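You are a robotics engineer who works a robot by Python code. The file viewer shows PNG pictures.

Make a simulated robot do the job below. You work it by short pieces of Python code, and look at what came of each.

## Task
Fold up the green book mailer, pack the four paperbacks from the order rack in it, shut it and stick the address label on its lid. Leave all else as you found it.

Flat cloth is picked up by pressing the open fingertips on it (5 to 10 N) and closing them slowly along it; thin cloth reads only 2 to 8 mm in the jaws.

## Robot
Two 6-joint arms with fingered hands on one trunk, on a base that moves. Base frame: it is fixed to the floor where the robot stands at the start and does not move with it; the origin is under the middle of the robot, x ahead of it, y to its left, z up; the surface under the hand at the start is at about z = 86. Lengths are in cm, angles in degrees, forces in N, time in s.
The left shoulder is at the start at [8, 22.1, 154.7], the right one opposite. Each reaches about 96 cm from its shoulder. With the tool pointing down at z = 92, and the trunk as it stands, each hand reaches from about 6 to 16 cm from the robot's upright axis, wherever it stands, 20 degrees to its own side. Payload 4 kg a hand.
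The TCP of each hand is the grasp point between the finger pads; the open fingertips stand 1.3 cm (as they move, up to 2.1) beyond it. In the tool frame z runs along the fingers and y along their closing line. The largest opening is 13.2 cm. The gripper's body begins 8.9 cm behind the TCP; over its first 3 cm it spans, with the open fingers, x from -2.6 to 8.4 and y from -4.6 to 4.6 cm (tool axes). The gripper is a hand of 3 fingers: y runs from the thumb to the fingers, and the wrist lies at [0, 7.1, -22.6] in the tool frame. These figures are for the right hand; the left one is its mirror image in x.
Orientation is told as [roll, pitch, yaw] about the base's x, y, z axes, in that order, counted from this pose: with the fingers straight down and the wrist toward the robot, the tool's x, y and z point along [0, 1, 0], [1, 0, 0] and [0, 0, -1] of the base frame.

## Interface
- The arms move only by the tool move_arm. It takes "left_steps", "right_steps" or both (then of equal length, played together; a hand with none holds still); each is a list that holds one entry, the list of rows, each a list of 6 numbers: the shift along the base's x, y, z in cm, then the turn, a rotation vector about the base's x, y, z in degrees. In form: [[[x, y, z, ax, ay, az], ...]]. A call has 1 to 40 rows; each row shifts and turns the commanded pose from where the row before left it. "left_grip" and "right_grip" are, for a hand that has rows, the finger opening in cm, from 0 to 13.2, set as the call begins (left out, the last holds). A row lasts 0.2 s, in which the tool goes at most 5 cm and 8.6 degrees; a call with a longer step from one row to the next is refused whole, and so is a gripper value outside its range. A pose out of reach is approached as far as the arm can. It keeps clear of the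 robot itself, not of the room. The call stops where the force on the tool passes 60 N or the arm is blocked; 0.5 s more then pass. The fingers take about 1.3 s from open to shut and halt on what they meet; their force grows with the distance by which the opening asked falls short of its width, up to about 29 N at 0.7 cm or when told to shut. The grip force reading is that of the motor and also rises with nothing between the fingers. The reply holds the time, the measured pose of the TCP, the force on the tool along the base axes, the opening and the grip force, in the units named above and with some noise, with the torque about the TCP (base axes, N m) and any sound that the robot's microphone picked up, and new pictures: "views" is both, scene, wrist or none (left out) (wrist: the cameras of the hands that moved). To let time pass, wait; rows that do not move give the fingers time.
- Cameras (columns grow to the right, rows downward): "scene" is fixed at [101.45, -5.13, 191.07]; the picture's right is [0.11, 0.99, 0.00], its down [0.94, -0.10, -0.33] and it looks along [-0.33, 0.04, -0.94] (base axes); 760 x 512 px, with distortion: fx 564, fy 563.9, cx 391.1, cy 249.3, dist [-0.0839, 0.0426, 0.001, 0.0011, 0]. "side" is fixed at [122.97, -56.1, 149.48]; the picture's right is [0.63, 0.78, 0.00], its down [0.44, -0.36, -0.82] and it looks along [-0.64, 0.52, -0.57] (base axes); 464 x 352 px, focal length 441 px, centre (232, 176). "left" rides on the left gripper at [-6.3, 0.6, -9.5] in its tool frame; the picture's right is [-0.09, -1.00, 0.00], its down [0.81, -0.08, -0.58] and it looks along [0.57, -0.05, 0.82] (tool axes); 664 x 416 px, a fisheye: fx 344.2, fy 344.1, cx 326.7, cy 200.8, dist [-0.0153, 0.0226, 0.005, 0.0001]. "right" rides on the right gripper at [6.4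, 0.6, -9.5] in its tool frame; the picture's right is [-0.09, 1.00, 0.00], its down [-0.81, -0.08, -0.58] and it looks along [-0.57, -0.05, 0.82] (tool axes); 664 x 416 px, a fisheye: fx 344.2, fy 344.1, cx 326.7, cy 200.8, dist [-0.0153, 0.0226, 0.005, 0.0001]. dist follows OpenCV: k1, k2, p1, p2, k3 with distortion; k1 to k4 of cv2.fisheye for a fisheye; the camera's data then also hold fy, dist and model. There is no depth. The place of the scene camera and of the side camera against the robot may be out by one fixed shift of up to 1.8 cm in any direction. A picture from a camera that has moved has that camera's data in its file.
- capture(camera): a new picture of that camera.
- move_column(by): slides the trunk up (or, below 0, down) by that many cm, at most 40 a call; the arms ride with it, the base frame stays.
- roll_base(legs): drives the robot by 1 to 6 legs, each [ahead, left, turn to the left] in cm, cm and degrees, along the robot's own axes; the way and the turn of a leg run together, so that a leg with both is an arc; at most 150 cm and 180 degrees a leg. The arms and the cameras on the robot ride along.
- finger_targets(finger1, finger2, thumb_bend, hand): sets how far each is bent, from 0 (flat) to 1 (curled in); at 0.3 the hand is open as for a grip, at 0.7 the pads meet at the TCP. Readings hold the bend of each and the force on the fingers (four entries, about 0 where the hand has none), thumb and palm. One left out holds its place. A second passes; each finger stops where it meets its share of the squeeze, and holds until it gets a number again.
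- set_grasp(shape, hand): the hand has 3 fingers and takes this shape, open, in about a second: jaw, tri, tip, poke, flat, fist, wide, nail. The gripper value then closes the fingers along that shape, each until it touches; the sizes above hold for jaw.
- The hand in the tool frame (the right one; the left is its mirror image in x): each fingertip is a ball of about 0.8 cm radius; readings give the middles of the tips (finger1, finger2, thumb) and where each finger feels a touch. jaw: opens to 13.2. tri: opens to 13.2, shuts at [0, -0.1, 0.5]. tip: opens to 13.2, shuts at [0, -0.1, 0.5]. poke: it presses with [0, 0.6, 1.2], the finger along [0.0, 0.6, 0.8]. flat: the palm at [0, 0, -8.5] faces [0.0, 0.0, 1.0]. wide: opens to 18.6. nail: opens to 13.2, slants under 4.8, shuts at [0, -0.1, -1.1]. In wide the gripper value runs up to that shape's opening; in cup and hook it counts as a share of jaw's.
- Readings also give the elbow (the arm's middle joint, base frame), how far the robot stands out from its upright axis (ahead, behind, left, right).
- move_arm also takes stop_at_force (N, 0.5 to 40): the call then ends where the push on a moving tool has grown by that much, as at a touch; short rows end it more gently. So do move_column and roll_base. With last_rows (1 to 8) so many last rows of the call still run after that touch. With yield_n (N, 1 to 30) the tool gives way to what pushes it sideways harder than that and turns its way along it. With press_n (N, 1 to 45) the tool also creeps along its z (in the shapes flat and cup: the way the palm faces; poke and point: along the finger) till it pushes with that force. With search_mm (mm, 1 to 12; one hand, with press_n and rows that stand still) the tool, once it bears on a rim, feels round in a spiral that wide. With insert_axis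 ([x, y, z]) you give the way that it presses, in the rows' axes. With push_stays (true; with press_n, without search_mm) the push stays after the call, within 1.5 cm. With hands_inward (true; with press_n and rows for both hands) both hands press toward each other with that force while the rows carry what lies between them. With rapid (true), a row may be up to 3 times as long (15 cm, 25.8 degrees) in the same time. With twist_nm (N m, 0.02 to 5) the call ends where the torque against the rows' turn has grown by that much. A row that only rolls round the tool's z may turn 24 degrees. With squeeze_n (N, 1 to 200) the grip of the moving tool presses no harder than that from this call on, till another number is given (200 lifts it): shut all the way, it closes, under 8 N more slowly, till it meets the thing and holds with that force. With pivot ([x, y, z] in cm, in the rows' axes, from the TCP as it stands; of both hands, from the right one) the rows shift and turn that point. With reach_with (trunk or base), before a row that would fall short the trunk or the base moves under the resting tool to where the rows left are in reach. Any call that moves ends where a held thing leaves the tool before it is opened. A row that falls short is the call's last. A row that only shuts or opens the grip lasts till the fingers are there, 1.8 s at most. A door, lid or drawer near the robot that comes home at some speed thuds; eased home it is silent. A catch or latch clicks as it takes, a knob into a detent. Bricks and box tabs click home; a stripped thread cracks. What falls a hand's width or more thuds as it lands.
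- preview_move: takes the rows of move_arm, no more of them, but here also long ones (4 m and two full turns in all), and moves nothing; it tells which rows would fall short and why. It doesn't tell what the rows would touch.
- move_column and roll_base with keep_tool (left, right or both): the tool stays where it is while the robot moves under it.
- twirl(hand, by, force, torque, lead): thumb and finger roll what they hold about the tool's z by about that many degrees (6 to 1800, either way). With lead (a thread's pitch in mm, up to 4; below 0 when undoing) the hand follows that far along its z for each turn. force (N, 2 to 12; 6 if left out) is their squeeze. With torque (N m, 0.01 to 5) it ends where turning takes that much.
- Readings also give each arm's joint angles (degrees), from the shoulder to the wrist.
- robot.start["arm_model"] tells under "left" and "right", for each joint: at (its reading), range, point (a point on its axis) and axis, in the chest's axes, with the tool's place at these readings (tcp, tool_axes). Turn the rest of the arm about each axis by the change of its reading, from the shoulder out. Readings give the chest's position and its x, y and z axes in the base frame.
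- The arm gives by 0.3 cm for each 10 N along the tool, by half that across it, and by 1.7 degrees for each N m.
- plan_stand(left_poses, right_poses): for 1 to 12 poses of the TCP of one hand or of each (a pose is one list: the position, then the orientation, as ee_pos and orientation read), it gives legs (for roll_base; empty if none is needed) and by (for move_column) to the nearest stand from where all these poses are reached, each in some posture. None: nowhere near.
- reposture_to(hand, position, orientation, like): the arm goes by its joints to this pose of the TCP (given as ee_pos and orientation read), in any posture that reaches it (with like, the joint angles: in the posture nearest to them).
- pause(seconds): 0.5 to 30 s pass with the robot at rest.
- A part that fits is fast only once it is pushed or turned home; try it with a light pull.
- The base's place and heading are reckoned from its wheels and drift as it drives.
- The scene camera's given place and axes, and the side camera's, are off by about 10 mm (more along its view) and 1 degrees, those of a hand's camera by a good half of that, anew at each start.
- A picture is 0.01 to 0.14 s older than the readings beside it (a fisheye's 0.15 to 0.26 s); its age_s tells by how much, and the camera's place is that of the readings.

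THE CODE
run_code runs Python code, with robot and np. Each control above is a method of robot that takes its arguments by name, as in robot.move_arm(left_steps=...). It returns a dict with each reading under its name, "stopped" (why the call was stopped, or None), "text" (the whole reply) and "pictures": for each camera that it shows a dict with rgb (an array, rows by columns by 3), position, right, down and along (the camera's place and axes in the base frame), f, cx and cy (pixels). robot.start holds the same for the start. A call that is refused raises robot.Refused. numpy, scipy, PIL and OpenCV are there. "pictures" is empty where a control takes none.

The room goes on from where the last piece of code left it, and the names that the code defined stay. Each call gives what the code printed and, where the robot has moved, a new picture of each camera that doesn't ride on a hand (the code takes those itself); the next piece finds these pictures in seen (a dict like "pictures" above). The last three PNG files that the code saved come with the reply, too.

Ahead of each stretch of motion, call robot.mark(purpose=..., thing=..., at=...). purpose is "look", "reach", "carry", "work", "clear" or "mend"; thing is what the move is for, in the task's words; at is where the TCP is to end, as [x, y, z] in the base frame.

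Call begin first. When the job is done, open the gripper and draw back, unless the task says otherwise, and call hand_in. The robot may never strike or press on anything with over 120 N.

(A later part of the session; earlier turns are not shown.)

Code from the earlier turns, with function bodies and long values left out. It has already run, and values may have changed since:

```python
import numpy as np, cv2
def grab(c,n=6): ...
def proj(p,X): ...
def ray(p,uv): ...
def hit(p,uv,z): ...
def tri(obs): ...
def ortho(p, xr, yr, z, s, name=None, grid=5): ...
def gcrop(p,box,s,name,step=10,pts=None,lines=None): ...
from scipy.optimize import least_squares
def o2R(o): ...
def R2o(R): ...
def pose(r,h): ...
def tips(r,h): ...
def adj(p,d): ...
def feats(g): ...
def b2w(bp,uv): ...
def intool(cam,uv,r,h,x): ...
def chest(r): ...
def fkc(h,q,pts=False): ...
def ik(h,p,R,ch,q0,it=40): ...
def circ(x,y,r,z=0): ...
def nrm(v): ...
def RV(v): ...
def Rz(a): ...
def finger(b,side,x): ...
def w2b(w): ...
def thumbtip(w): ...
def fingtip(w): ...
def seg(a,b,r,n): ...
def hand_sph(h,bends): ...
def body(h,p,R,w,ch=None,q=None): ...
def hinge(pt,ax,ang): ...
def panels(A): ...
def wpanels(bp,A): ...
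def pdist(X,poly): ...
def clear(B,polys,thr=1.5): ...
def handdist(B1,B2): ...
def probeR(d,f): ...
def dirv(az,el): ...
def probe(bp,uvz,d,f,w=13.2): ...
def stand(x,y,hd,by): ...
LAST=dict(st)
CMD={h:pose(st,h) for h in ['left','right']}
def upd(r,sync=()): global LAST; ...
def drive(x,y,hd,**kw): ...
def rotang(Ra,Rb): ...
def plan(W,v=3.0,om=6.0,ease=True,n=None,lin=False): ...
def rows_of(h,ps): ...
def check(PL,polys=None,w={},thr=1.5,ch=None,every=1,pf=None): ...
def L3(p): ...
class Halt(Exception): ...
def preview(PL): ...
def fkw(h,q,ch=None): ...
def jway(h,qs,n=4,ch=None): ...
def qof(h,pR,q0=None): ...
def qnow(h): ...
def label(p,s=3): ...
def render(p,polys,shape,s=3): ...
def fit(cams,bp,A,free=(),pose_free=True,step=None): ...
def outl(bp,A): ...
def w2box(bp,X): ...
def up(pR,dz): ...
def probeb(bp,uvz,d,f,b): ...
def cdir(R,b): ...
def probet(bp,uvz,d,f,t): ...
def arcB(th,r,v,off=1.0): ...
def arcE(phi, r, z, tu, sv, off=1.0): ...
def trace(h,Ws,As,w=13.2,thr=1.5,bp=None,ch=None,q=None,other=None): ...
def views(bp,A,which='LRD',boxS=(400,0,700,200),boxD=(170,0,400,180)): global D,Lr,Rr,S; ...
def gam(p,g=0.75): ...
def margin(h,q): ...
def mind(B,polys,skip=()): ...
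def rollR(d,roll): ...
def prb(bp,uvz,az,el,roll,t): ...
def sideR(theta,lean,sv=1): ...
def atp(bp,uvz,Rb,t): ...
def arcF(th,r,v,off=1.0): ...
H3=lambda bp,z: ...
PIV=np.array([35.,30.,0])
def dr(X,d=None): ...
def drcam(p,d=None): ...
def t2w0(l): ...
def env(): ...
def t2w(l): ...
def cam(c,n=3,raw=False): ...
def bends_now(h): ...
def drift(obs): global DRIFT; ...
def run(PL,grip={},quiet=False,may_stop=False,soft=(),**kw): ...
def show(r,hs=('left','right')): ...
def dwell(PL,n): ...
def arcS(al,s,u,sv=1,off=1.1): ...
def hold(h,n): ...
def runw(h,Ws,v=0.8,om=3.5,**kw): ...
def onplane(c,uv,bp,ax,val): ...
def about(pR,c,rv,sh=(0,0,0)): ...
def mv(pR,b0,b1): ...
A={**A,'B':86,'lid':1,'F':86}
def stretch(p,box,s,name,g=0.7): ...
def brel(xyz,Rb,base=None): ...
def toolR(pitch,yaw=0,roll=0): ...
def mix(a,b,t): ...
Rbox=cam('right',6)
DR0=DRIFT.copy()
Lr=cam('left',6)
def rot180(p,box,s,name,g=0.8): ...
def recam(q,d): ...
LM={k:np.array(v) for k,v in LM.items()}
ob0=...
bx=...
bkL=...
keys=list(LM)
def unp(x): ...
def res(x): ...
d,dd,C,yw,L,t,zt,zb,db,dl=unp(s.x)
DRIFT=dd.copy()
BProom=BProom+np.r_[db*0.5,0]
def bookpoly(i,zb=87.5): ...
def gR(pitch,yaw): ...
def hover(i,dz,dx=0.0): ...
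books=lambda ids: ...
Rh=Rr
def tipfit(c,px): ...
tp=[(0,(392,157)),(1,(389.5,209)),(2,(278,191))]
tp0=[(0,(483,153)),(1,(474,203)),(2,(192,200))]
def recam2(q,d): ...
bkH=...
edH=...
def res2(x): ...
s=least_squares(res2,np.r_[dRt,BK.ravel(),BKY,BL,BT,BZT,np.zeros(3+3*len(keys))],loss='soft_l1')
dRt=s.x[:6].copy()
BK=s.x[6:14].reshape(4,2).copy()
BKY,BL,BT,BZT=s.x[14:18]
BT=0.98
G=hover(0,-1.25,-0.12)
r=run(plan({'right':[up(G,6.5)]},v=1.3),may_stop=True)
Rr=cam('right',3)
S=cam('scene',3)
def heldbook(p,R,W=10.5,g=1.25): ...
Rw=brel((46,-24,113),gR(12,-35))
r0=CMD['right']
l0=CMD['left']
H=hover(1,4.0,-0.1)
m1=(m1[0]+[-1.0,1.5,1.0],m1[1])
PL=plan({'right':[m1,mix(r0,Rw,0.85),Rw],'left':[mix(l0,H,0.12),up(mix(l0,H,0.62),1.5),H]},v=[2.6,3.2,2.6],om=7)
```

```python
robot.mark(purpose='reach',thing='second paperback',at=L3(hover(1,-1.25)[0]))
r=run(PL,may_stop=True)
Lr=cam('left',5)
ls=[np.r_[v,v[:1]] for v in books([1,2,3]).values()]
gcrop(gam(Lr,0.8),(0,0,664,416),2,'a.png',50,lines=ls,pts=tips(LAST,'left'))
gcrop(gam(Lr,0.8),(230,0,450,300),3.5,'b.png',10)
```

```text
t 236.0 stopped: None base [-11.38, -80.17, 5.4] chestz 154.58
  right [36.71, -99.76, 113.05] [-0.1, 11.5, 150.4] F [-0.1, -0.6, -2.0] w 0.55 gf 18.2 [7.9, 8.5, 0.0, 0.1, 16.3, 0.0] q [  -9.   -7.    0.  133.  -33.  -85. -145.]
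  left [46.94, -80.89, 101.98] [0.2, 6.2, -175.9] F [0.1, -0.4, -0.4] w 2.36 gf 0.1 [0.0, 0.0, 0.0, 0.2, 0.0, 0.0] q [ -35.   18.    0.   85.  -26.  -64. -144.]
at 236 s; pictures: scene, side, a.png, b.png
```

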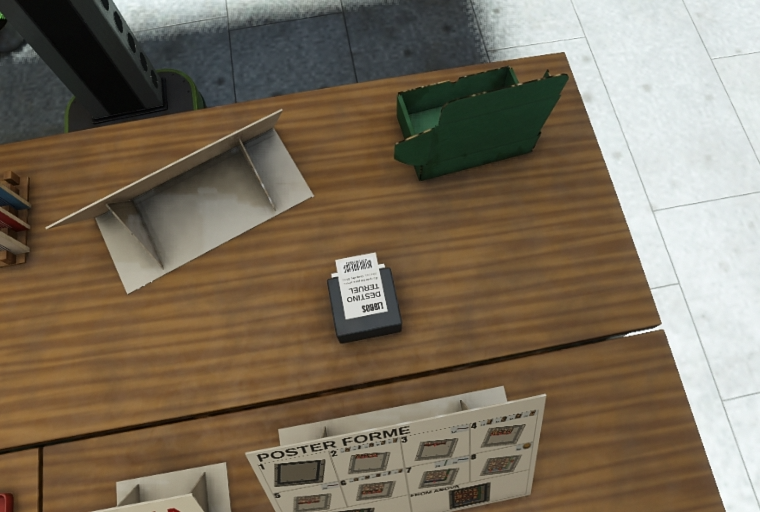

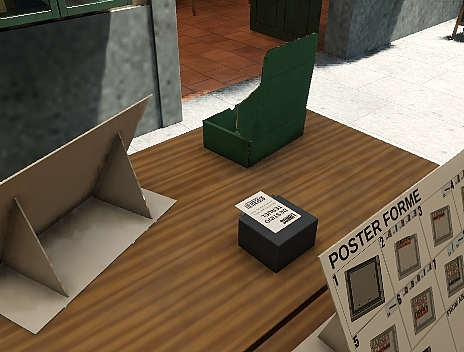

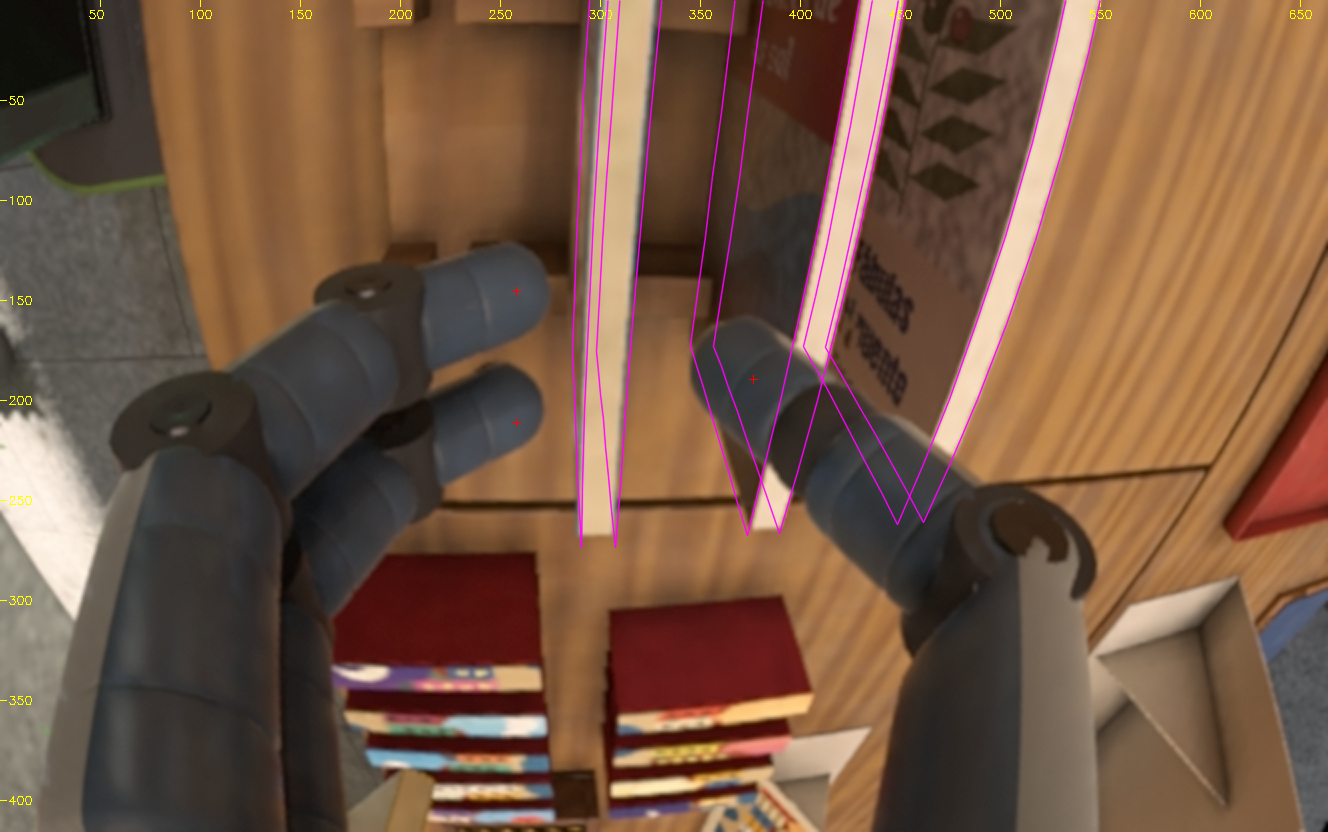

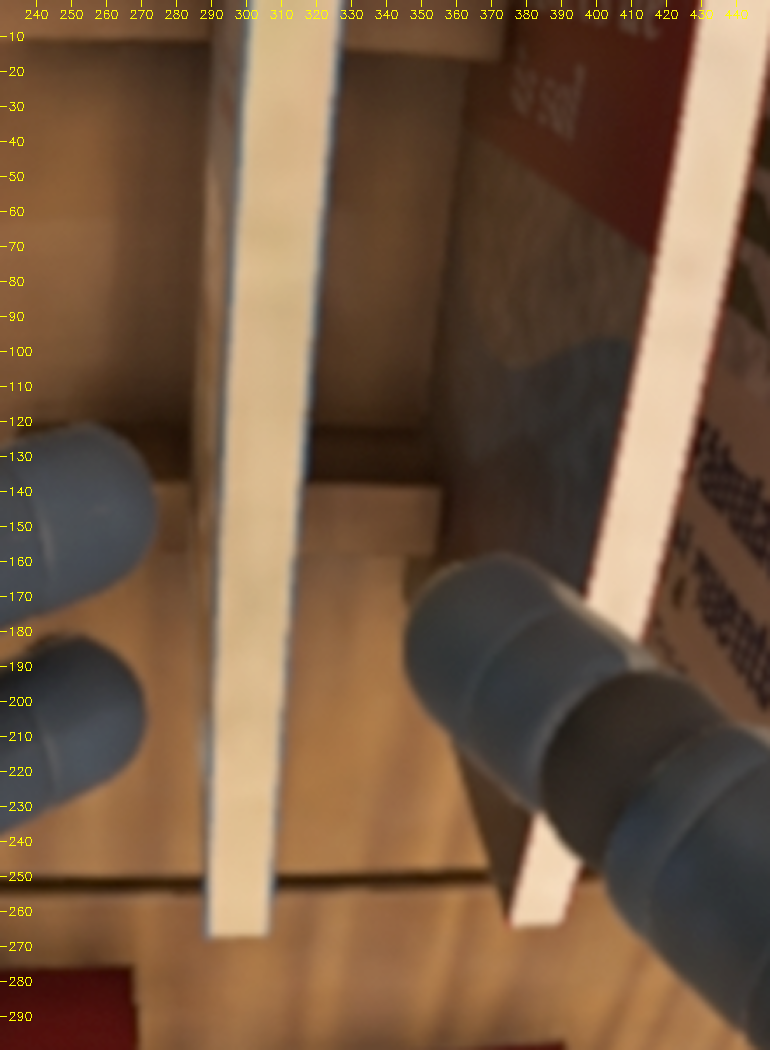

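```python
BK[1,1]=-80.55
G=hover(1,-1.25,0.0)
r=run(plan({'left':[G]},v=1.2),may_stop=True); print(r.get('left_touch'))
r=upd(robot.move_arm(left_steps=[[[0]*6]],left_grip=0,squeeze_n=18)); show(r,['left']); print(r['left_fingertips'],r.get('left_touch'))
assert 0.4<r['left_width']<1.4
robot.mark(purpose='carry',thing='second paperback',at=[42,19.5,94])
Lw=brel((46,22,113),gR(12,35))
u1=up(G,6.5); m1=mix(u1,Lw,0.4); m1=(m1[0]+[-2.0,-1.5,1.5],m1[1])
PL=plan({'left':[up(G,3),u1,m1,Lw]},v=[1.3,1.8,2.8,3.2],om=7)
check(PL,books([2,3]),w={'left':0.7,'right':0.7},thr=0.3)
for i in range(len(PL['left'])):
    hb=heldbook(*PL['left'][i]); c=clear(hb,{**env(),**books([2,3])},2.5)
    if c: print(i,c,round(hb[0][:,2].min(),1),np.round(PL['left'][i][0],1))
r=run(PL,may_stop=True); print(r['left_fingertips'])
Lr=cam('left',3); Rr=cam('right',3); S=cam('scene',3)
gcrop(gam(Lr,0.8),(0,0,664,416),1.5,'a.png',50); gcrop(gam(Rr,0.8),(0,0,664,416),1.5,'b.png',50); gcrop(gam(S,0.7),(0,0,160,280),3.5,'c.png',20)
```

```text
t 237.8 stopped: None base [-11.38, -80.17, 5.4] chestz 154.58
  left [46.8, -80.48, 96.72] [0.2, 6.2, -175.9] F [0.9, -0.3, 0.3] w 2.36 gf 0.0 [0.0, 0.0, 0.1, 0.0, 0.1, 0.0] q [ -34.   17.    0.   77.  -28.  -56. -139.]
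None
t 239.3 stopped: None base [-11.38, -80.17, 5.4] chestz 154.58
  left [46.76, -80.5, 96.58] [0.2, 6.2, -175.9] F [-0.8, 0.0, 0.4] w 0.59 gf 17.9 [8.2, 8.8, 0.0, 0.1, 16.3, 0.0] q [ -34.   17.    0.   77.  -28.  -56. -139.]
[[-1.21, 1.2, 0.47], [1.11, 1.11, 0.48], [0.01, -1.04, 0.36]] [[-1.2, 0.65, 0.58], [1.05, 0.59, 0.6], [-0.05, -0.37, 0.29]]
rows 17 min joint margin 15 end q {'left': array([ -13.,   -6.,    0.,  132.,  -36.,  -86., -142.])}
0 ['table:book:1.4'] 88.0 [ 46.9 -80.6  97.2]
1 ['table:book:2.3'] 88.9 [ 46.9 -80.6  98. ]
t 244.0 stopped: None base [-11.38, -80.17, 5.4] chestz 154.57
  left [32.32, -54.09, 112.86] [0.1, 12.1, -139.6] F [-0.2, -0.5, -1.6] w 0.58 gf 17.6 [8.1, 8.2, 0.1, 0.0, 16.1, 0.1] q [ -14.   -7.    0.  132.  -36.  -86. -142.]
[[-1.23, 1.16, 0.41], [1.11, 1.11, 0.48], [0.01, -1.04, 0.36]]
at 244 s; pictures: scene, side, a.png, b.png, c.png
```

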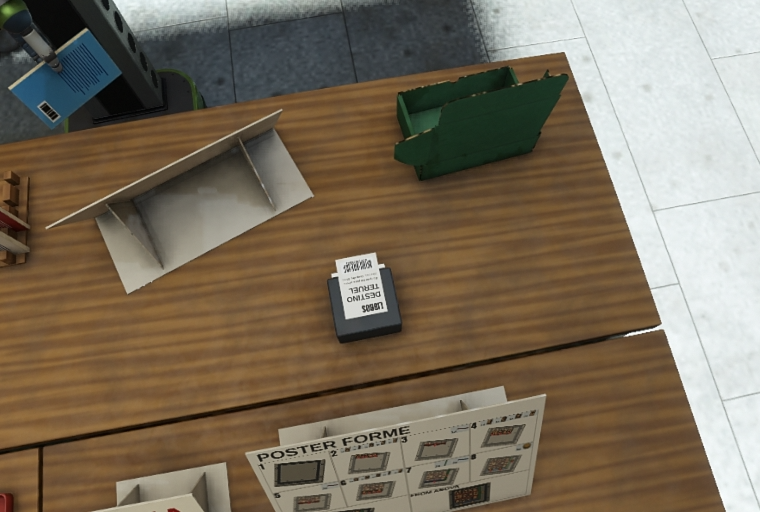

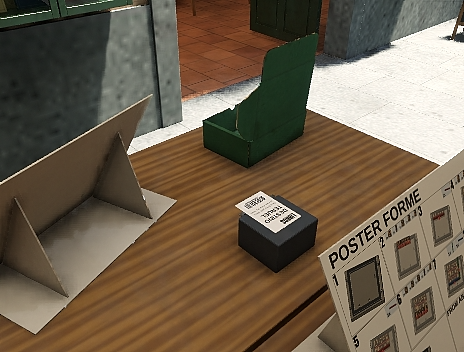

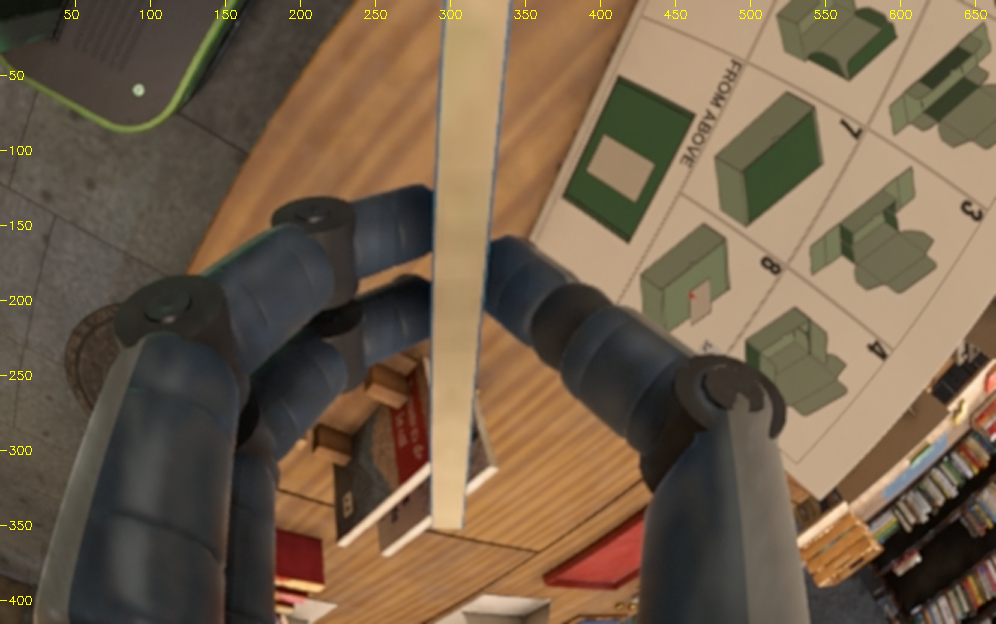

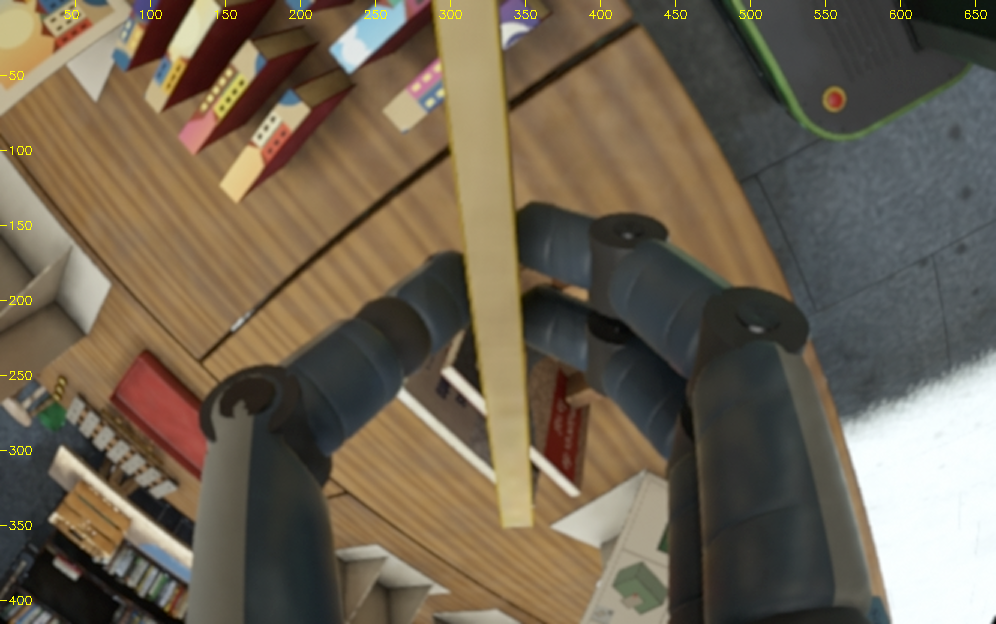

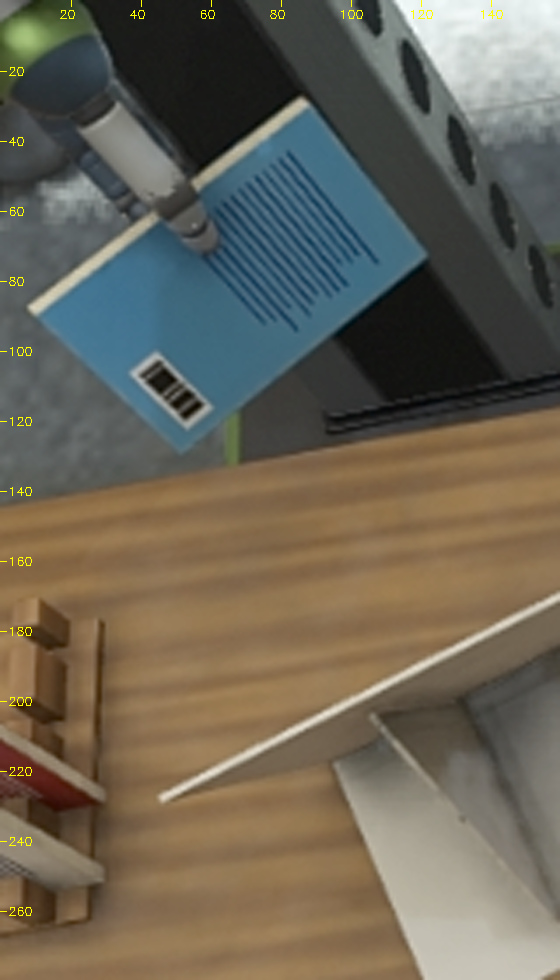

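```python
p,R=pose(LAST,'left')
def rb(x):
    W,tilt,sx,dx,dy=x; Q=R@RV([tilt,0,0]); c=lambda a,z:p+[dx,dy,0]+Q@np.array([a*8.45+sx,-0.49,z])
    return np.r_[np.concatenate([proj(S,c(a,z))[0]-uv for a,z,uv in [(-1,-1.35,(88,29.5)),(1,-1.35,(10,90.5)),(-1,W-1.35,(122,72.5)),(1,W-1.35,(51,129))]]),sx/0.1,dx/1,dy/1]
s=least_squares(rb,[10.5,0,0,0,0]); print(np.round(s.x,2),np.round(s.fun,1))
def sim2d(traj,h0=0.0,mup=1.0,muf=0.45,W=10.5,t=0.98,g=1.25,T=None,dt=2e-4,log=False):
    # traj rows: time,U,z,theta,w
    traj=np.array(traj,float); T=T or traj[-1,0]+0.3
    def hand(tt):
        U,z,th,w=[np.interp(tt,traj[:,0],traj[:,k]) for k in range(1,5)]; th=np.radians(th)
        Z=np.array([np.cos(th),-np.sin(th)]); Y=np.array([-np.sin(th),-np.cos(th)]); b=w2b(w)
        return [np.array([U,z])+f[:,1:2]*Y+f[:,2:3]*Z for f in (finger(b,1,0),finger(b,-1,0))],Z
    ts=np.arange(0,T+0.02,0.01); HH=np.array([hand(x)[0] for x in ts]); H0,Z=hand(0)
    c=np.array(traj[0,1:3])+Z*(W/2-g); ph=np.arctan2(Z[1],Z[0]); v=np.zeros(2); om=0.; I=(W*W+t*t)/12
    k=4e4; cn=150.; ct=800.; out=[]; import math
    for n in range(int(T/dt)):
        tt=n*dt; i=int(tt/0.01); fr=tt/0.01-i; H=HH[i]*(1-fr)+HH[i+1]*fr; HV=(HH[i+1]-HH[i])/0.01
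        ca,sa=math.cos(ph),math.sin(ph); Fx,Fz,M=0.,-981.,0.; cs=[]
        cor=[(c[0]+a*ca-b*sa,c[1]+a*sa+b*ca) for a in (-W/2,W/2) for b in (-t/2,t/2)]
        for x,z in cor:
            if z<h0: cs.append((x,z,0,1,h0-z,0,0,muf))
            if x>8.2: cs.append((x,z,-1,0,x-8.2,0,0,muf))
        for f in (0,1):
            A_,B_=H[f,2],H[f,3]; d=B_-A_; L2=d@d; dv=HV[f,3]-HV[f,2]; w_=(d[0]*dv[1]-d[1]*dv[0])/L2
            def add(px,pz,qx,qz):
                nx,nz=px-qx,pz-qz; dd=math.hypot(nx,nz)
                if 1e-6<dd<0.8: cs.append((px,pz,nx/dd,nz/dd,0.8-dd,HV[f,3,0]-w_*(pz-B_[1]),HV[f,3,1]+w_*(px-B_[0]),mup))
            a=(B_[0]-c[0])*ca+(B_[1]-c[1])*sa; b=-(B_[0]-c[0])*sa+(B_[1]-c[1])*ca; a=min(max(a,-W/2),W/2); b=min(max(b,-t/2),t/2)
            add(c[0]+a*ca-b*sa,c[1]+a*sa+b*ca,B_[0],B_[1])
            for x,z in cor[:2]:
                u=((x-A_[0])*d[0]+(z-A_[1])*d[1])/L2
                if -0.5<u<1: add(x,z,A_[0]+u*d[0],A_[1]+u*d[1])
        for x,z,nx,nz,pen,ux,uz,mu in cs:
            rx,rz=x-c[0],z-c[1]; vx,vz=v[0]-om*rz-ux,v[1]+om*rx-uz
            fn=max(k*pen-cn*(vx*nx+vz*nz),0); vt=-vx*nz+vz*nx; ft=-max(min(ct*vt*2,mu*fn),-mu*fn)
            fx,fz=fn*nx-ft*nz,fn*nz+ft*nx; Fx+=fx; Fz+=fz; M+=rx*fz-rz*fx
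        v+=np.array([Fx,Fz])*dt; om+=M/I*dt; c+=v*dt; ph+=om*dt
        if n%500==0: out.append((tt,c[0]+W/2*ca+t/2*sa,-np.degrees(ph),v[1]))
    return np.array(out)
def layTCP(al,Us,h0,gap=0.15,W=10.5,g=1.25):
    a=np.radians(al); Z=np.array([np.cos(a),-np.sin(a)]); Y=np.array([-np.sin(a),-np.cos(a)]); return np.array([Us,h0+gap])-(W-g)*Z-0.49*Y
def tipTCP(tip,th,w):
    a=np.radians(th); Z=np.array([np.cos(a),-np.sin(a)]); Y=np.array([-np.sin(a),-np.cos(a)]); f=finger(w2b(w),1,0)[-1]; return np.array(tip)-f[1]*Y-f[2]*Z
T0_=layTCP(47,7.1,0); print(T0_)
tr=[(0,*T0_,47,1.0),(0.95,*T0_,47,10.5),(1.5,*tipTCP((-3.7,1.5),56,10.5),56,10.5),(2.0,*tipTCP((-4.9,1.4),66,10.5),66,10.5),(2.8,*tipTCP((-5.0,6),68,10.5),68,10.5)]
for mup,muf in ((1.0,0.45),(1.4,0.4),(0.7,0.6)):
    o=sim2d(tr,mup=mup,muf=muf,dt=1e-4); print(mup,muf); print(np.round(o[::3,1],1)); print(np.round(o[::3,2]))
```

```text
[10.91 -2.59 -0.    0.24  0.59] [ 1.4  0.1 -0.8 -0.8 -0.1  0.4 -0.6  0.3 -0.   0.2  0.6]
[1.15 7.25]
1.0 0.45
[7.1 7.4 7.5 7.5 7.5 7.5 7.4 7.4 7.5 7.5 7.5 7.5 7.5 7.5 7.5 7.5 7.5 7.5 7.5 7.5 7.5]
[47. 41. 36. 31. 27. 24. 20. 17. 15. 12.  8. -0. -0. -0. -0. -0. -0. -0. -0. -0. -0.]
1.4 0.4
[7.1 7.4 7.6 7.6 7.5 7.3 7.2 7.2 7.2 7.2 7.2 7.2 7.2 7.2 7.2 7.2 7.2 7.2 7.2 7.2 7.2]
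[47. 41. 36. 31. 27. 25. 21. 19. 16. 14. 11.  4. -0. -0. -0. -0. -0.  0.  0.  0.  0.]
0.7 0.6
[7.1 7.1 7.2 7.2 7.2 7.2 7.2 7.2 7.2 7.2 7.3 7.3 7.3 7.3 7.3 7.3 7.3 7.3 7.3 7.3 7.3]
[47. 42. 37. 32. 28. 25. 21. 18. 16. 14. 11. -0. -0. -0. -0. -0. -0. -0. -0. -0. -0.]
at 244 s; pictures: none, as the robot has not moved
```

```python
BWD=10.9; GD=1.35
def bpose(bp,U,V,z,th,dyaw=0): return b2w(bp,(U,V,z))[0],gR(90-th,bp[2]+dyaw)
def laypath(bp,h0,Us=7.1,V=0,droop=3.0,gap=0.25):
    th0=46; al=th0+droop
    a=np.radians(al); Z=np.array([np.cos(a),-np.sin(a)]); Y=np.array([-np.sin(a),-np.cos(a)]); T=np.array([Us,h0+gap])-(BWD-GD)*Z-0.49*Y
    Win=[bpose(bp,T[0]-2.2,V,max(T[1],8)+10.5,58),bpose(bp,T[0]-0.5,V,T[1]+3.5,49),bpose(bp,T[0],V,T[1],th0)]
    Wout=[bpose(bp,u,V,z,th) for (u,z),th in [(tipTCP((Us-11.0,h0+1.6),56,10.5),56),(tipTCP((Us-12.1,h0+1.45),67,10.5),67),(tipTCP((Us-12.2,h0+5),69,10.5),69),(tipTCP((Us-12.6,11.5),69,10.5),69)]]
    return Win,Wout
st_=BProom[:2]-Rz(BProom[2])[:2,0]*59; print(st_)
for by in (0,-8):
  ch=stand(*st_,BProom[2],by)
  for h in ('right','left'):
    Win,Wout=laypath(BProom,0); q=np.array(LAST[h+'_joint angles'])
    for w_,ww in list(zip(Win,[0.7]*3))+[(Win[-1],10.5)]+list(zip(Wout,[10.5]*4)):
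        q,e=ik(h,*w_,ch,q,100); print(by,h,np.round(q),round(e,1),round(margin(h,q)),clear(body(h,*w_,ww,ch,q),wpanels(BProom,A),1.8),clear(heldbook(*w_,BWD,GD),wpanels(BProom,A),1.5) if ww<1 else '')
```

```text
[-17.42  10.19]
0 right [ -34.    1.    0.  100.  -50.  -45. -128.] 0.0 40 [] []
0 right [-35.   2.   0.  82. -83. -34. -92.] 0.0 40 [] ['B:book:1.1']
0 right [ -35.    4.    0.   72. -100.  -35.  -73.] 0.0 42 [] ['base:book:0.4', 'B:book:-0.0']
0 right [ -35.    4.    0.   72. -100.  -35.  -73.] 0.0 42 ['F:f2p:1.3'] 
0 right [-33.   5.   0.  73. -79. -33. -92.] 0.0 45 ['base:f1d:0.8', 'F:f1p:0.9'] 
0 right [ -31.    8.    0.   73.  -55.  -35. -115.] 0.0 51 ['base:f1d:0.7', 'F:f1p:0.8'] 
0 right [ -31.    7.    0.   80.  -45.  -40. -126.] 0.0 46 ['F:f2m:1.4'] 
0 right [ -31.    6.    0.   92.  -37.  -48. -137.] 0.0 35 [] 
0 left [ -35.    2.    0.   99.  -50.  -45. -128.] 0.0 40 [] []
0 left [-35.   2.   0.  82. -83. -35. -92.] 0.0 40 [] ['B:book:1.1']
0 left [ -35.    4.    0.   71. -100.  -36.  -73.] 0.0 43 [] ['base:book:0.4', 'B:book:-0.0']
0 left [ -35.    4.    0.   71. -100.  -36.  -73.] 0.0 43 ['F:f1p:1.3'] 
0 left [-34.   5.   0.  72. -79. -33. -92.] 0.0 45 ['base:f1d:0.8', 'F:f1p:0.9'] 
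0 left [ -32.    8.    0.   73.  -55.  -35. -115.] 0.0 51 ['base:f1d:0.7', 'F:f2p:0.8'] 
0 left [ -31.    8.    0.   80.  -45.  -40. -126.] 0.0 46 ['F:f1m:1.4'] 
0 left [ -32.    7.    0.   92.  -38.  -48. -136.] 0.0 36 [] 
-8 right [ -34.    4.    0.  111.  -42.  -54. -141.] 0.0 31 [] []
-8 right [ -35.    0.    0.   97.  -65.  -38. -114.] 0.0 39 [] ['B:book:1.1']
-8 right [-35.   1.   0.  89. -80. -35. -98.] 0.0 39 [] ['base:book:0.4', 'B:book:-0.0']
-8 right [-35.   1.   0.  89. -80. -35. -98.] 0.0 39 ['F:f2p:1.3'] 
-8 right [ -33.    3.    0.   89.  -60.  -38. -115.] 0.0 42 ['base:f1d:0.8', 'F:f1p:0.9'] 
-8 right [ -31.    6.    0.   89.  -42.  -44. -132.] 0.0 40 ['base:f1d:0.7', 'F:f1p:0.8'] 
-8 right [ -31.    7.    0.   94.  -36.  -50. -139.] 0.0 33 ['F:f2m:1.4'] 
-8 right [ -31.    8.    0.  104.  -32.  -59. -146.] 0.0 26 [] 
-8 left [ -35.    4.    0.  110.  -42.  -54. -140.] 0.0 32 [] []
-8 left [ -35.    1.    0.   97.  -65.  -39. -114.] 0.0 39 [] ['B:book:1.1']
-8 left [-35.   1.   0.  89. -80. -36. -98.] 0.0 39 [] ['base:book:0.4', 'B:book:-0.0']
-8 left [-35.   1.   0.  89. -80. -36. -98.] 0.0 39 ['F:f1p:1.3'] 
-8 left [ -34.    3.    0.   89.  -61.  -38. -115.] 0.0 42 ['base:f1d:0.8', 'F:f1p:0.9'] 
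-8 left [ -32.    6.    0.   88.  -42.  -44. -131.] 0.0 41 ['base:f1d:0.7', 'F:f2p:0.8'] 
-8 left [ -31.    7.    0.   94.  -36.  -50. -138.] 0.0 34 ['F:f1m:1.4'] 
-8 left [ -32.    9.    0.  103.  -32.  -59. -145.] 0.0 27 []
at 244 s; pictures: none, as the robot has not moved
```

```python
RACKBASE=list(LAST['robot x, y, heading']); DRK=DRIFT.copy(); BKroom=np.array([(np.r_[c,0]-PIV-[DRK[0],DRK[1],0])@Rz(DRK[2])+PIV for c in BK])[:,:2]; BKYroom=BKY-DRK[2]
robot.mark(purpose='carry',thing='first two paperbacks',at=[42,19.5,94])
r=drive(-18.2,10.3,9.3)
DRIFT=(DRIFT+DR0)/2
S=cam('scene',5); D=cam('side',5)
def bookcorners(h,droop=0,side=-0.49):
    p,R=pose(LAST,h); Q=R@RV([-droop,0,0]); return np.array([p+Q@np.array([a*8.45,side,z]) for a,z in [(-1,-GD),(1,-GD),(1,BWD-GD),(-1,BWD-GD),(-1,-GD)]])
tp=np.r_[tips(LAST,'left')[2:],tips(LAST,'right')[2:]]
gcrop(gam(S),(260,0,660,160),3.3,'a.png',20,pts=tp,lines=[bookcorners('left',2.6),bookcorners('right',2.6)])
gcrop(gam(D),(130,0,340,130),6,'b.png',10,pts=tp,lines=[bookcorners('left',2.6),bookcorners('right',2.6)])
Rr=cam('right',3); gcrop(gam(Rr,0.7),(0,0,664,416),1.6,'c.png',50)
```

```text
t 249.5 stopped: None base [-19.96, 9.66, 10.7] chestz 154.44
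  left [21.45, 39.7, 112.81] [0.1, 11.9, -134.3] F [-0.7, 0.8, -2.0] w 0.52 gf 18.0 [7.9, 7.8, 0.0, 0.0, 15.6, 0.0] q [ -14.   -7.    0.  132.  -36.  -86. -142.]
  right [30.17, -5.23, 113.09] [-0.1, 12.1, 155.9] F [0.1, -0.2, -1.6] w 0.48 gf 17.9 [8.6, 9.4, 0.1, 0.0, 17.9, 0.0] q [  -9.   -7.    0.  133.  -34.  -84. -145.]
at 249 s; pictures: scene, side, a.png, b.png, c.png
```

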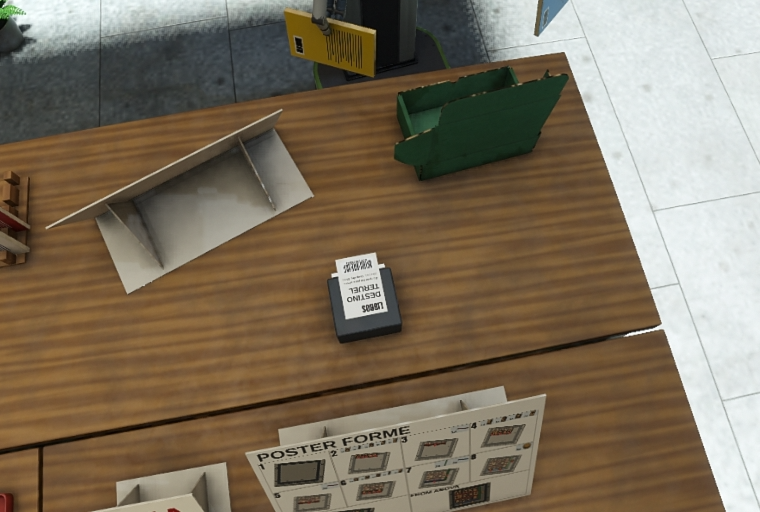

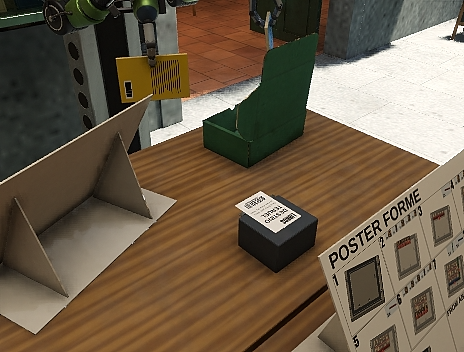

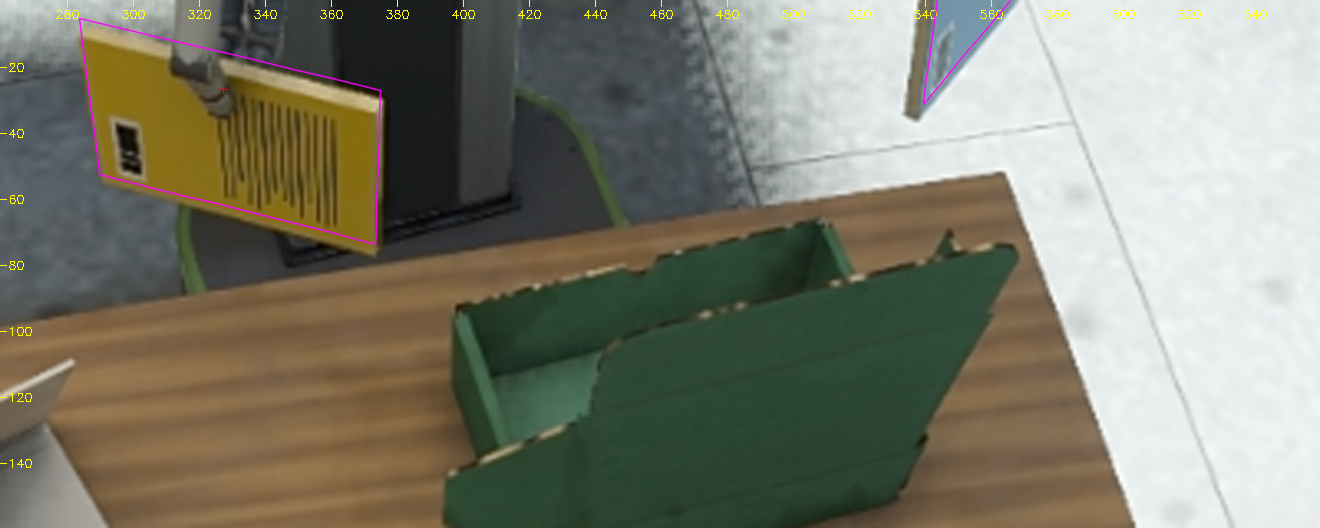

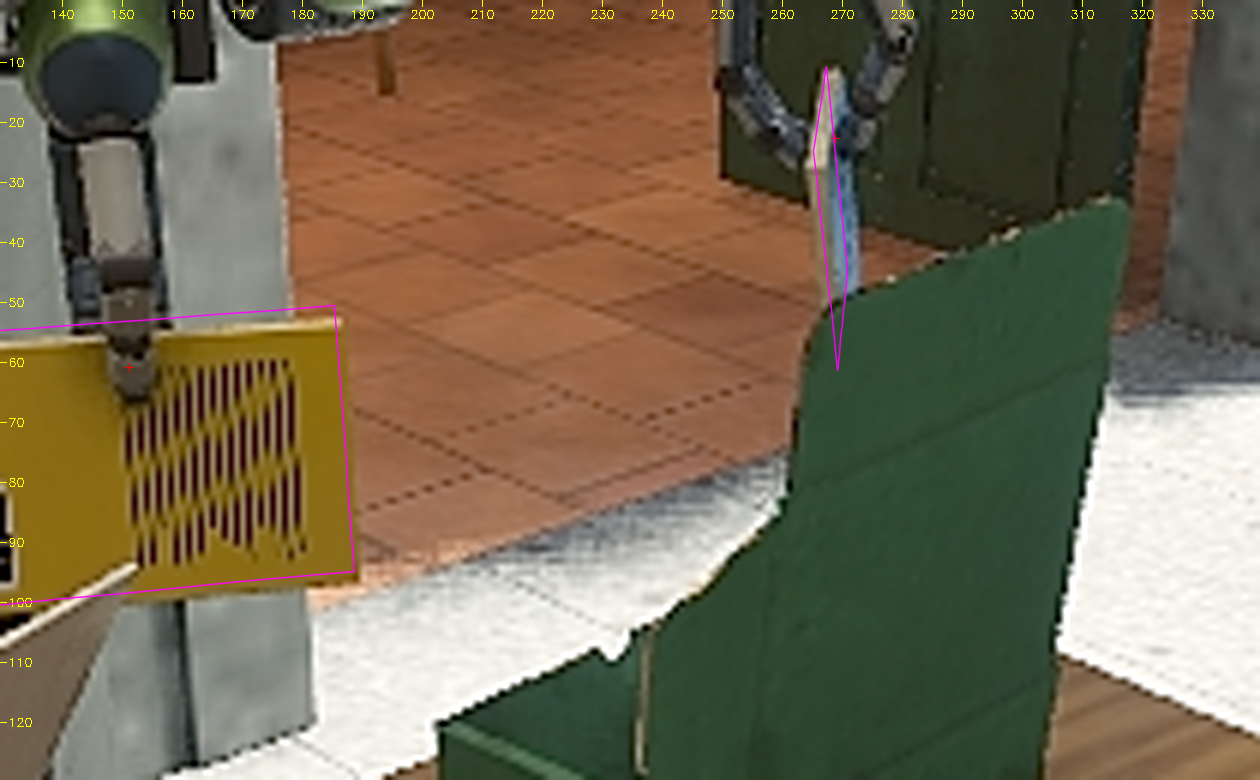

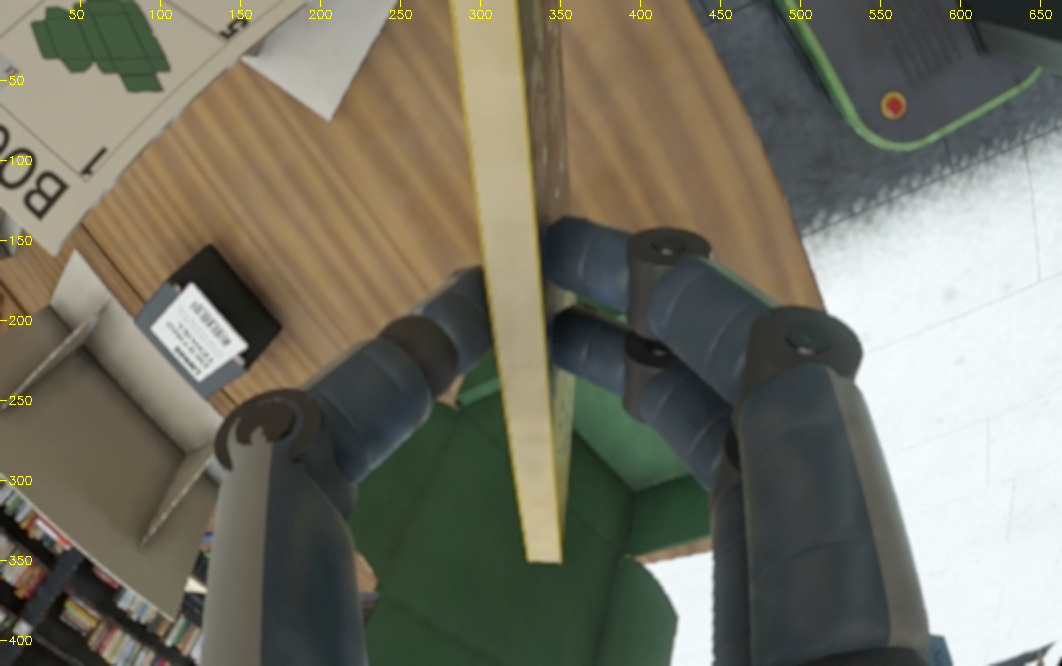

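```python
S0=cam('scene',4,raw=True); D0=cam('side',4,raw=True)
def bc(h,a,z,droop,side=-0.49):
    p,R=pose(LAST,h); return p+R@[0,0,0.45]+R@RV([-droop,0,0])@np.array([a*8.45,side,z-0.45])
obsR={'fL':(206,75.5),'cTL':(35,158.5),'lNR':(119,176),'lNL':(155,215),'lFL':(126,238),'lFR':(94,203)}
def f(x):
    d=x[:3]; s_=drcam(S0,d); d_=drcam(D0,d); r=[]
    for a,z,uv in [(1,-GD,(284.5,9.5)),(-1,-GD,(375.5,32.5)),(-1,BWD-GD,(374.5,76.5)),(1,BWD-GD,(291,54.5))]: r+=list(proj(s_,bc('right',a,z,x[3]))[0]-uv)
    for a,z,uv in [(-1,-GD,(186.5,54)),(-1,BWD-GD,(189.3,96.3))]: r+=list(proj(d_,bc('right',a,z,x[3]))[0]-uv)
    r+=list(proj(s_,bc('left',1,BWD-GD,x[4]))[0]-(534.5,35))
    r+=list(proj(d_,tips(LAST,'left')[2])[0]-(271,25))
    for k,uv in obsR.items(): r+=list((proj(Rr,dr(LM[k]+dl[keys.index(k)],d))[0]-uv)/1.5)
    r+=list((proj(Rr,dr(b2w(BProom,(8.16,11.5,0))[0],d))[0]-(396.5,307))/2)
    return np.r_[r,(x[4]-4)/3]
s=least_squares(f,np.r_[DRIFT,4,4],loss='soft_l1'); print(np.round(s.x,2),np.round(s.fun,1))
print(LAST['right_fingertips'],LAST['left_fingertips'])
DRIFT=s.x[:3].copy(); S=cam('scene',4); D=cam('side',4)
BP0=np.r_[dr(np.r_[BProom[:2],0])[:2],BProom[2]+DRIFT[2],86.27]; print(BP0)
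BP,A_=fit([S,D],BP0,A,free=['B','lid'])
gcrop(gam(Rr,0.6),(0,0,664,416),1.8,'a.png',50,lines=outl(BP,A_))
```

```text
[-2.07  0.89  1.14  6.16 10.36] [-1.5 -0.  -1.3  0.1 -0.7 -0.1 -0.5 -0.2  0.6 -2.   0.7 -0.5  0.5 -0.1  1.4 -1.2  0.1 -1.  -1.   0.7  0.7 -0.8  0.4 -0.4 -1.  -0.2 -0.   1.  -0.1 -1.2  2.1]
[[1.14, 0.96, 0.57], [-1.23, 0.89, 0.54], [0.02, -1.29, 0.39]] [[-1.21, 1.07, 0.4], [1.11, 1.11, 0.48], [-0.05, -1.08, 0.4]]
[38.98 20.48 10.19 86.27]
fit [38.9  20.46 10.22 86.27] {'B': 85, 'lid': 1, 'dL': 80, 'eBL': 90, 'F': 88, 'eFL': 90, 'SL': 90, 'IL': 180, 'eFR': 90, 'eBR': 90, 'SR': 90, 'IR': 180}
at 249 s; pictures: a.png
```

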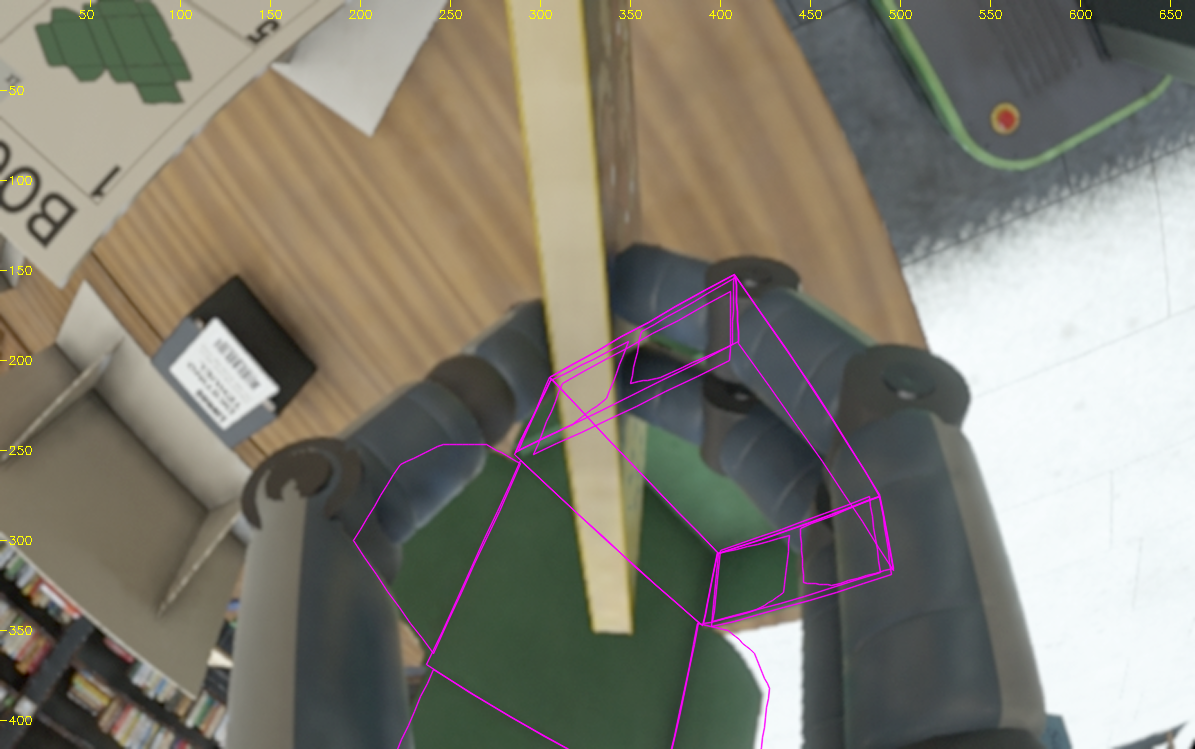

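```python
def spinepose(bp,Us,zs,th,droop,V=0):
    a=np.radians(th+droop); Z=np.array([np.cos(a),-np.sin(a)]); Y=np.array([-np.sin(a),-np.cos(a)]); t=np.radians(th)
    T=np.array([Us,zs])-(BWD-GD-0.45)*Z-0.49*Y-0.45*np.array([np.cos(t),-np.sin(t)])
    return bpose(bp,T[0],V,T[1],th)
def heldbook(p,R,droop=6):
    pts=np.array([(x,0,z) for x in np.linspace(-8.45,8.45,12) for z in np.linspace(-GD+0.4,BWD-GD-0.4,8)])
    return p+pts@(R@RV([-droop,0,0])).T,np.full(len(pts),0.5),['book']*len(pts)
W0=spinepose(BP,3.8,8.5,66,7)
r0=CMD['right']; m=mix(r0,W0,0.68); m=(b2w(BP,(-3.5,-5,23.5))[0],m[1])
PL=plan({'right':[m,W0]},v=[3.0,2.2],om=6); PL['left']=[CMD['left']]*len(PL['right'])
check(PL,wpanels(BP,A),w={'left':0.7,'right':0.7},thr=2)
for i in range(len(PL['right'])):
    hb=heldbook(*PL['right'][i]); print(i,clear(hb,{**env(),**wpanels(BP,A)},3.5),handdist(hb,heldbook(*CMD['left'])),handdist(body('right',*PL['right'][i],0.7),heldbook(*CMD['left'])))
```

```text
rows 14 min joint margin 15 end q {'right': array([ -30.,    9.,    0.,   94.,  -37.,  -49., -139.]), 'left': array([ -13.,   -6.,    0.,  131.,  -36.,  -86., -142.])}
0 [] book-book:29.6 f2p-book:33.4
1 [] book-book:27.1 f2p-book:31.1
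2 [] book-book:24.0 f2p-book:28.1
3 [] book-book:21.2 f2p-book:25.4
4 [] book-book:18.7 f2p-book:23.0
5 [] book-book:16.6 f2p-book:20.8
6 [] book-book:14.8 f2p-book:18.9
7 [] book-book:13.4 f2p-book:17.3
8 [] book-book:12.3 f2p-book:15.9
9 [] book-book:11.5 f2p-book:14.8
10 [] book-book:11.0 palm-book:13.6
11 ['SR:book:3.3', 'IR:book:2.8'] book-book:10.8 palm-book:12.8
12 ['IL:book:3.1', 'eBR:book:3.3', 'SR:book:3.3', 'IR:book:2.6'] book-book:10.7 neck-book:12.1
13 ['eBL:book:3.4', 'dL:book:3.3', 'SL:book:3.4', 'IL:book:2.7', 'eBR:book:3.4', 'SR:book:3.4', 'IR:book:2.7'] book-book:10.8 neck-book:11.8
at 249 s; pictures: none, as the robot has not moved
```

```python
robot.mark(purpose='carry',thing='first paperback',at=L3(spinepose(BP,7.1,0.2,46,3)[0]))
r=run(PL,may_stop=True,squeeze_n=200,grip={'left':0,'right':0}); print(r['right_fingertips'])
def bookoutl(h,droop):
    return [np.array([bc(h,a,z,droop,s_) for a,z in [(-1,-GD),(1,-GD),(1,BWD-GD),(-1,BWD-GD),(-1,-GD)]]) for s_ in (0.49,-0.49)]
Rr=cam('right',3); S=cam('scene',3); D=cam('side',3)
gcrop(gam(Rr,0.55),(0,0,664,416),1.8,'a.png',50,lines=outl(BP,A)+bookoutl('right',7))
gcrop(gam(Rr,0.55),(0,0,664,416),1.8,'b.png',50)
gcrop(gam(D),(180,40,320,180),6,'c.png',10,lines=bookoutl('right',7))
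```

```text
t 253.3 stopped: None base [-19.96, 9.67, 10.7] chestz 154.5
  right [40.26, 20.56, 104.06] [-0.3, 24.1, -170.1] F [0.2, -0.5, -0.6] w 0.58 gf 29.1 [14.1, 14.6, 0.1, 0.1, 28.2, 0.1] q [ -30.    8.    0.   95.  -38.  -49. -138.]
  left [21.49, 39.71, 112.8] [0.1, 11.9, -134.3] F [-0.4, 1.2, -1.3] w 0.55 gf 29.3 [13.8, 13.9, 0.1, 0.0, 27.5, 0.0] q [ -14.   -7.    0.  132.  -36.  -86. -142.]
[[1.14, 0.96, 0.57], [-1.23, 0.89, 0.54], [-0.03, -1.09, 0.28]]
at 253 s; pictures: scene, side, a.png, b.png, c.png
```

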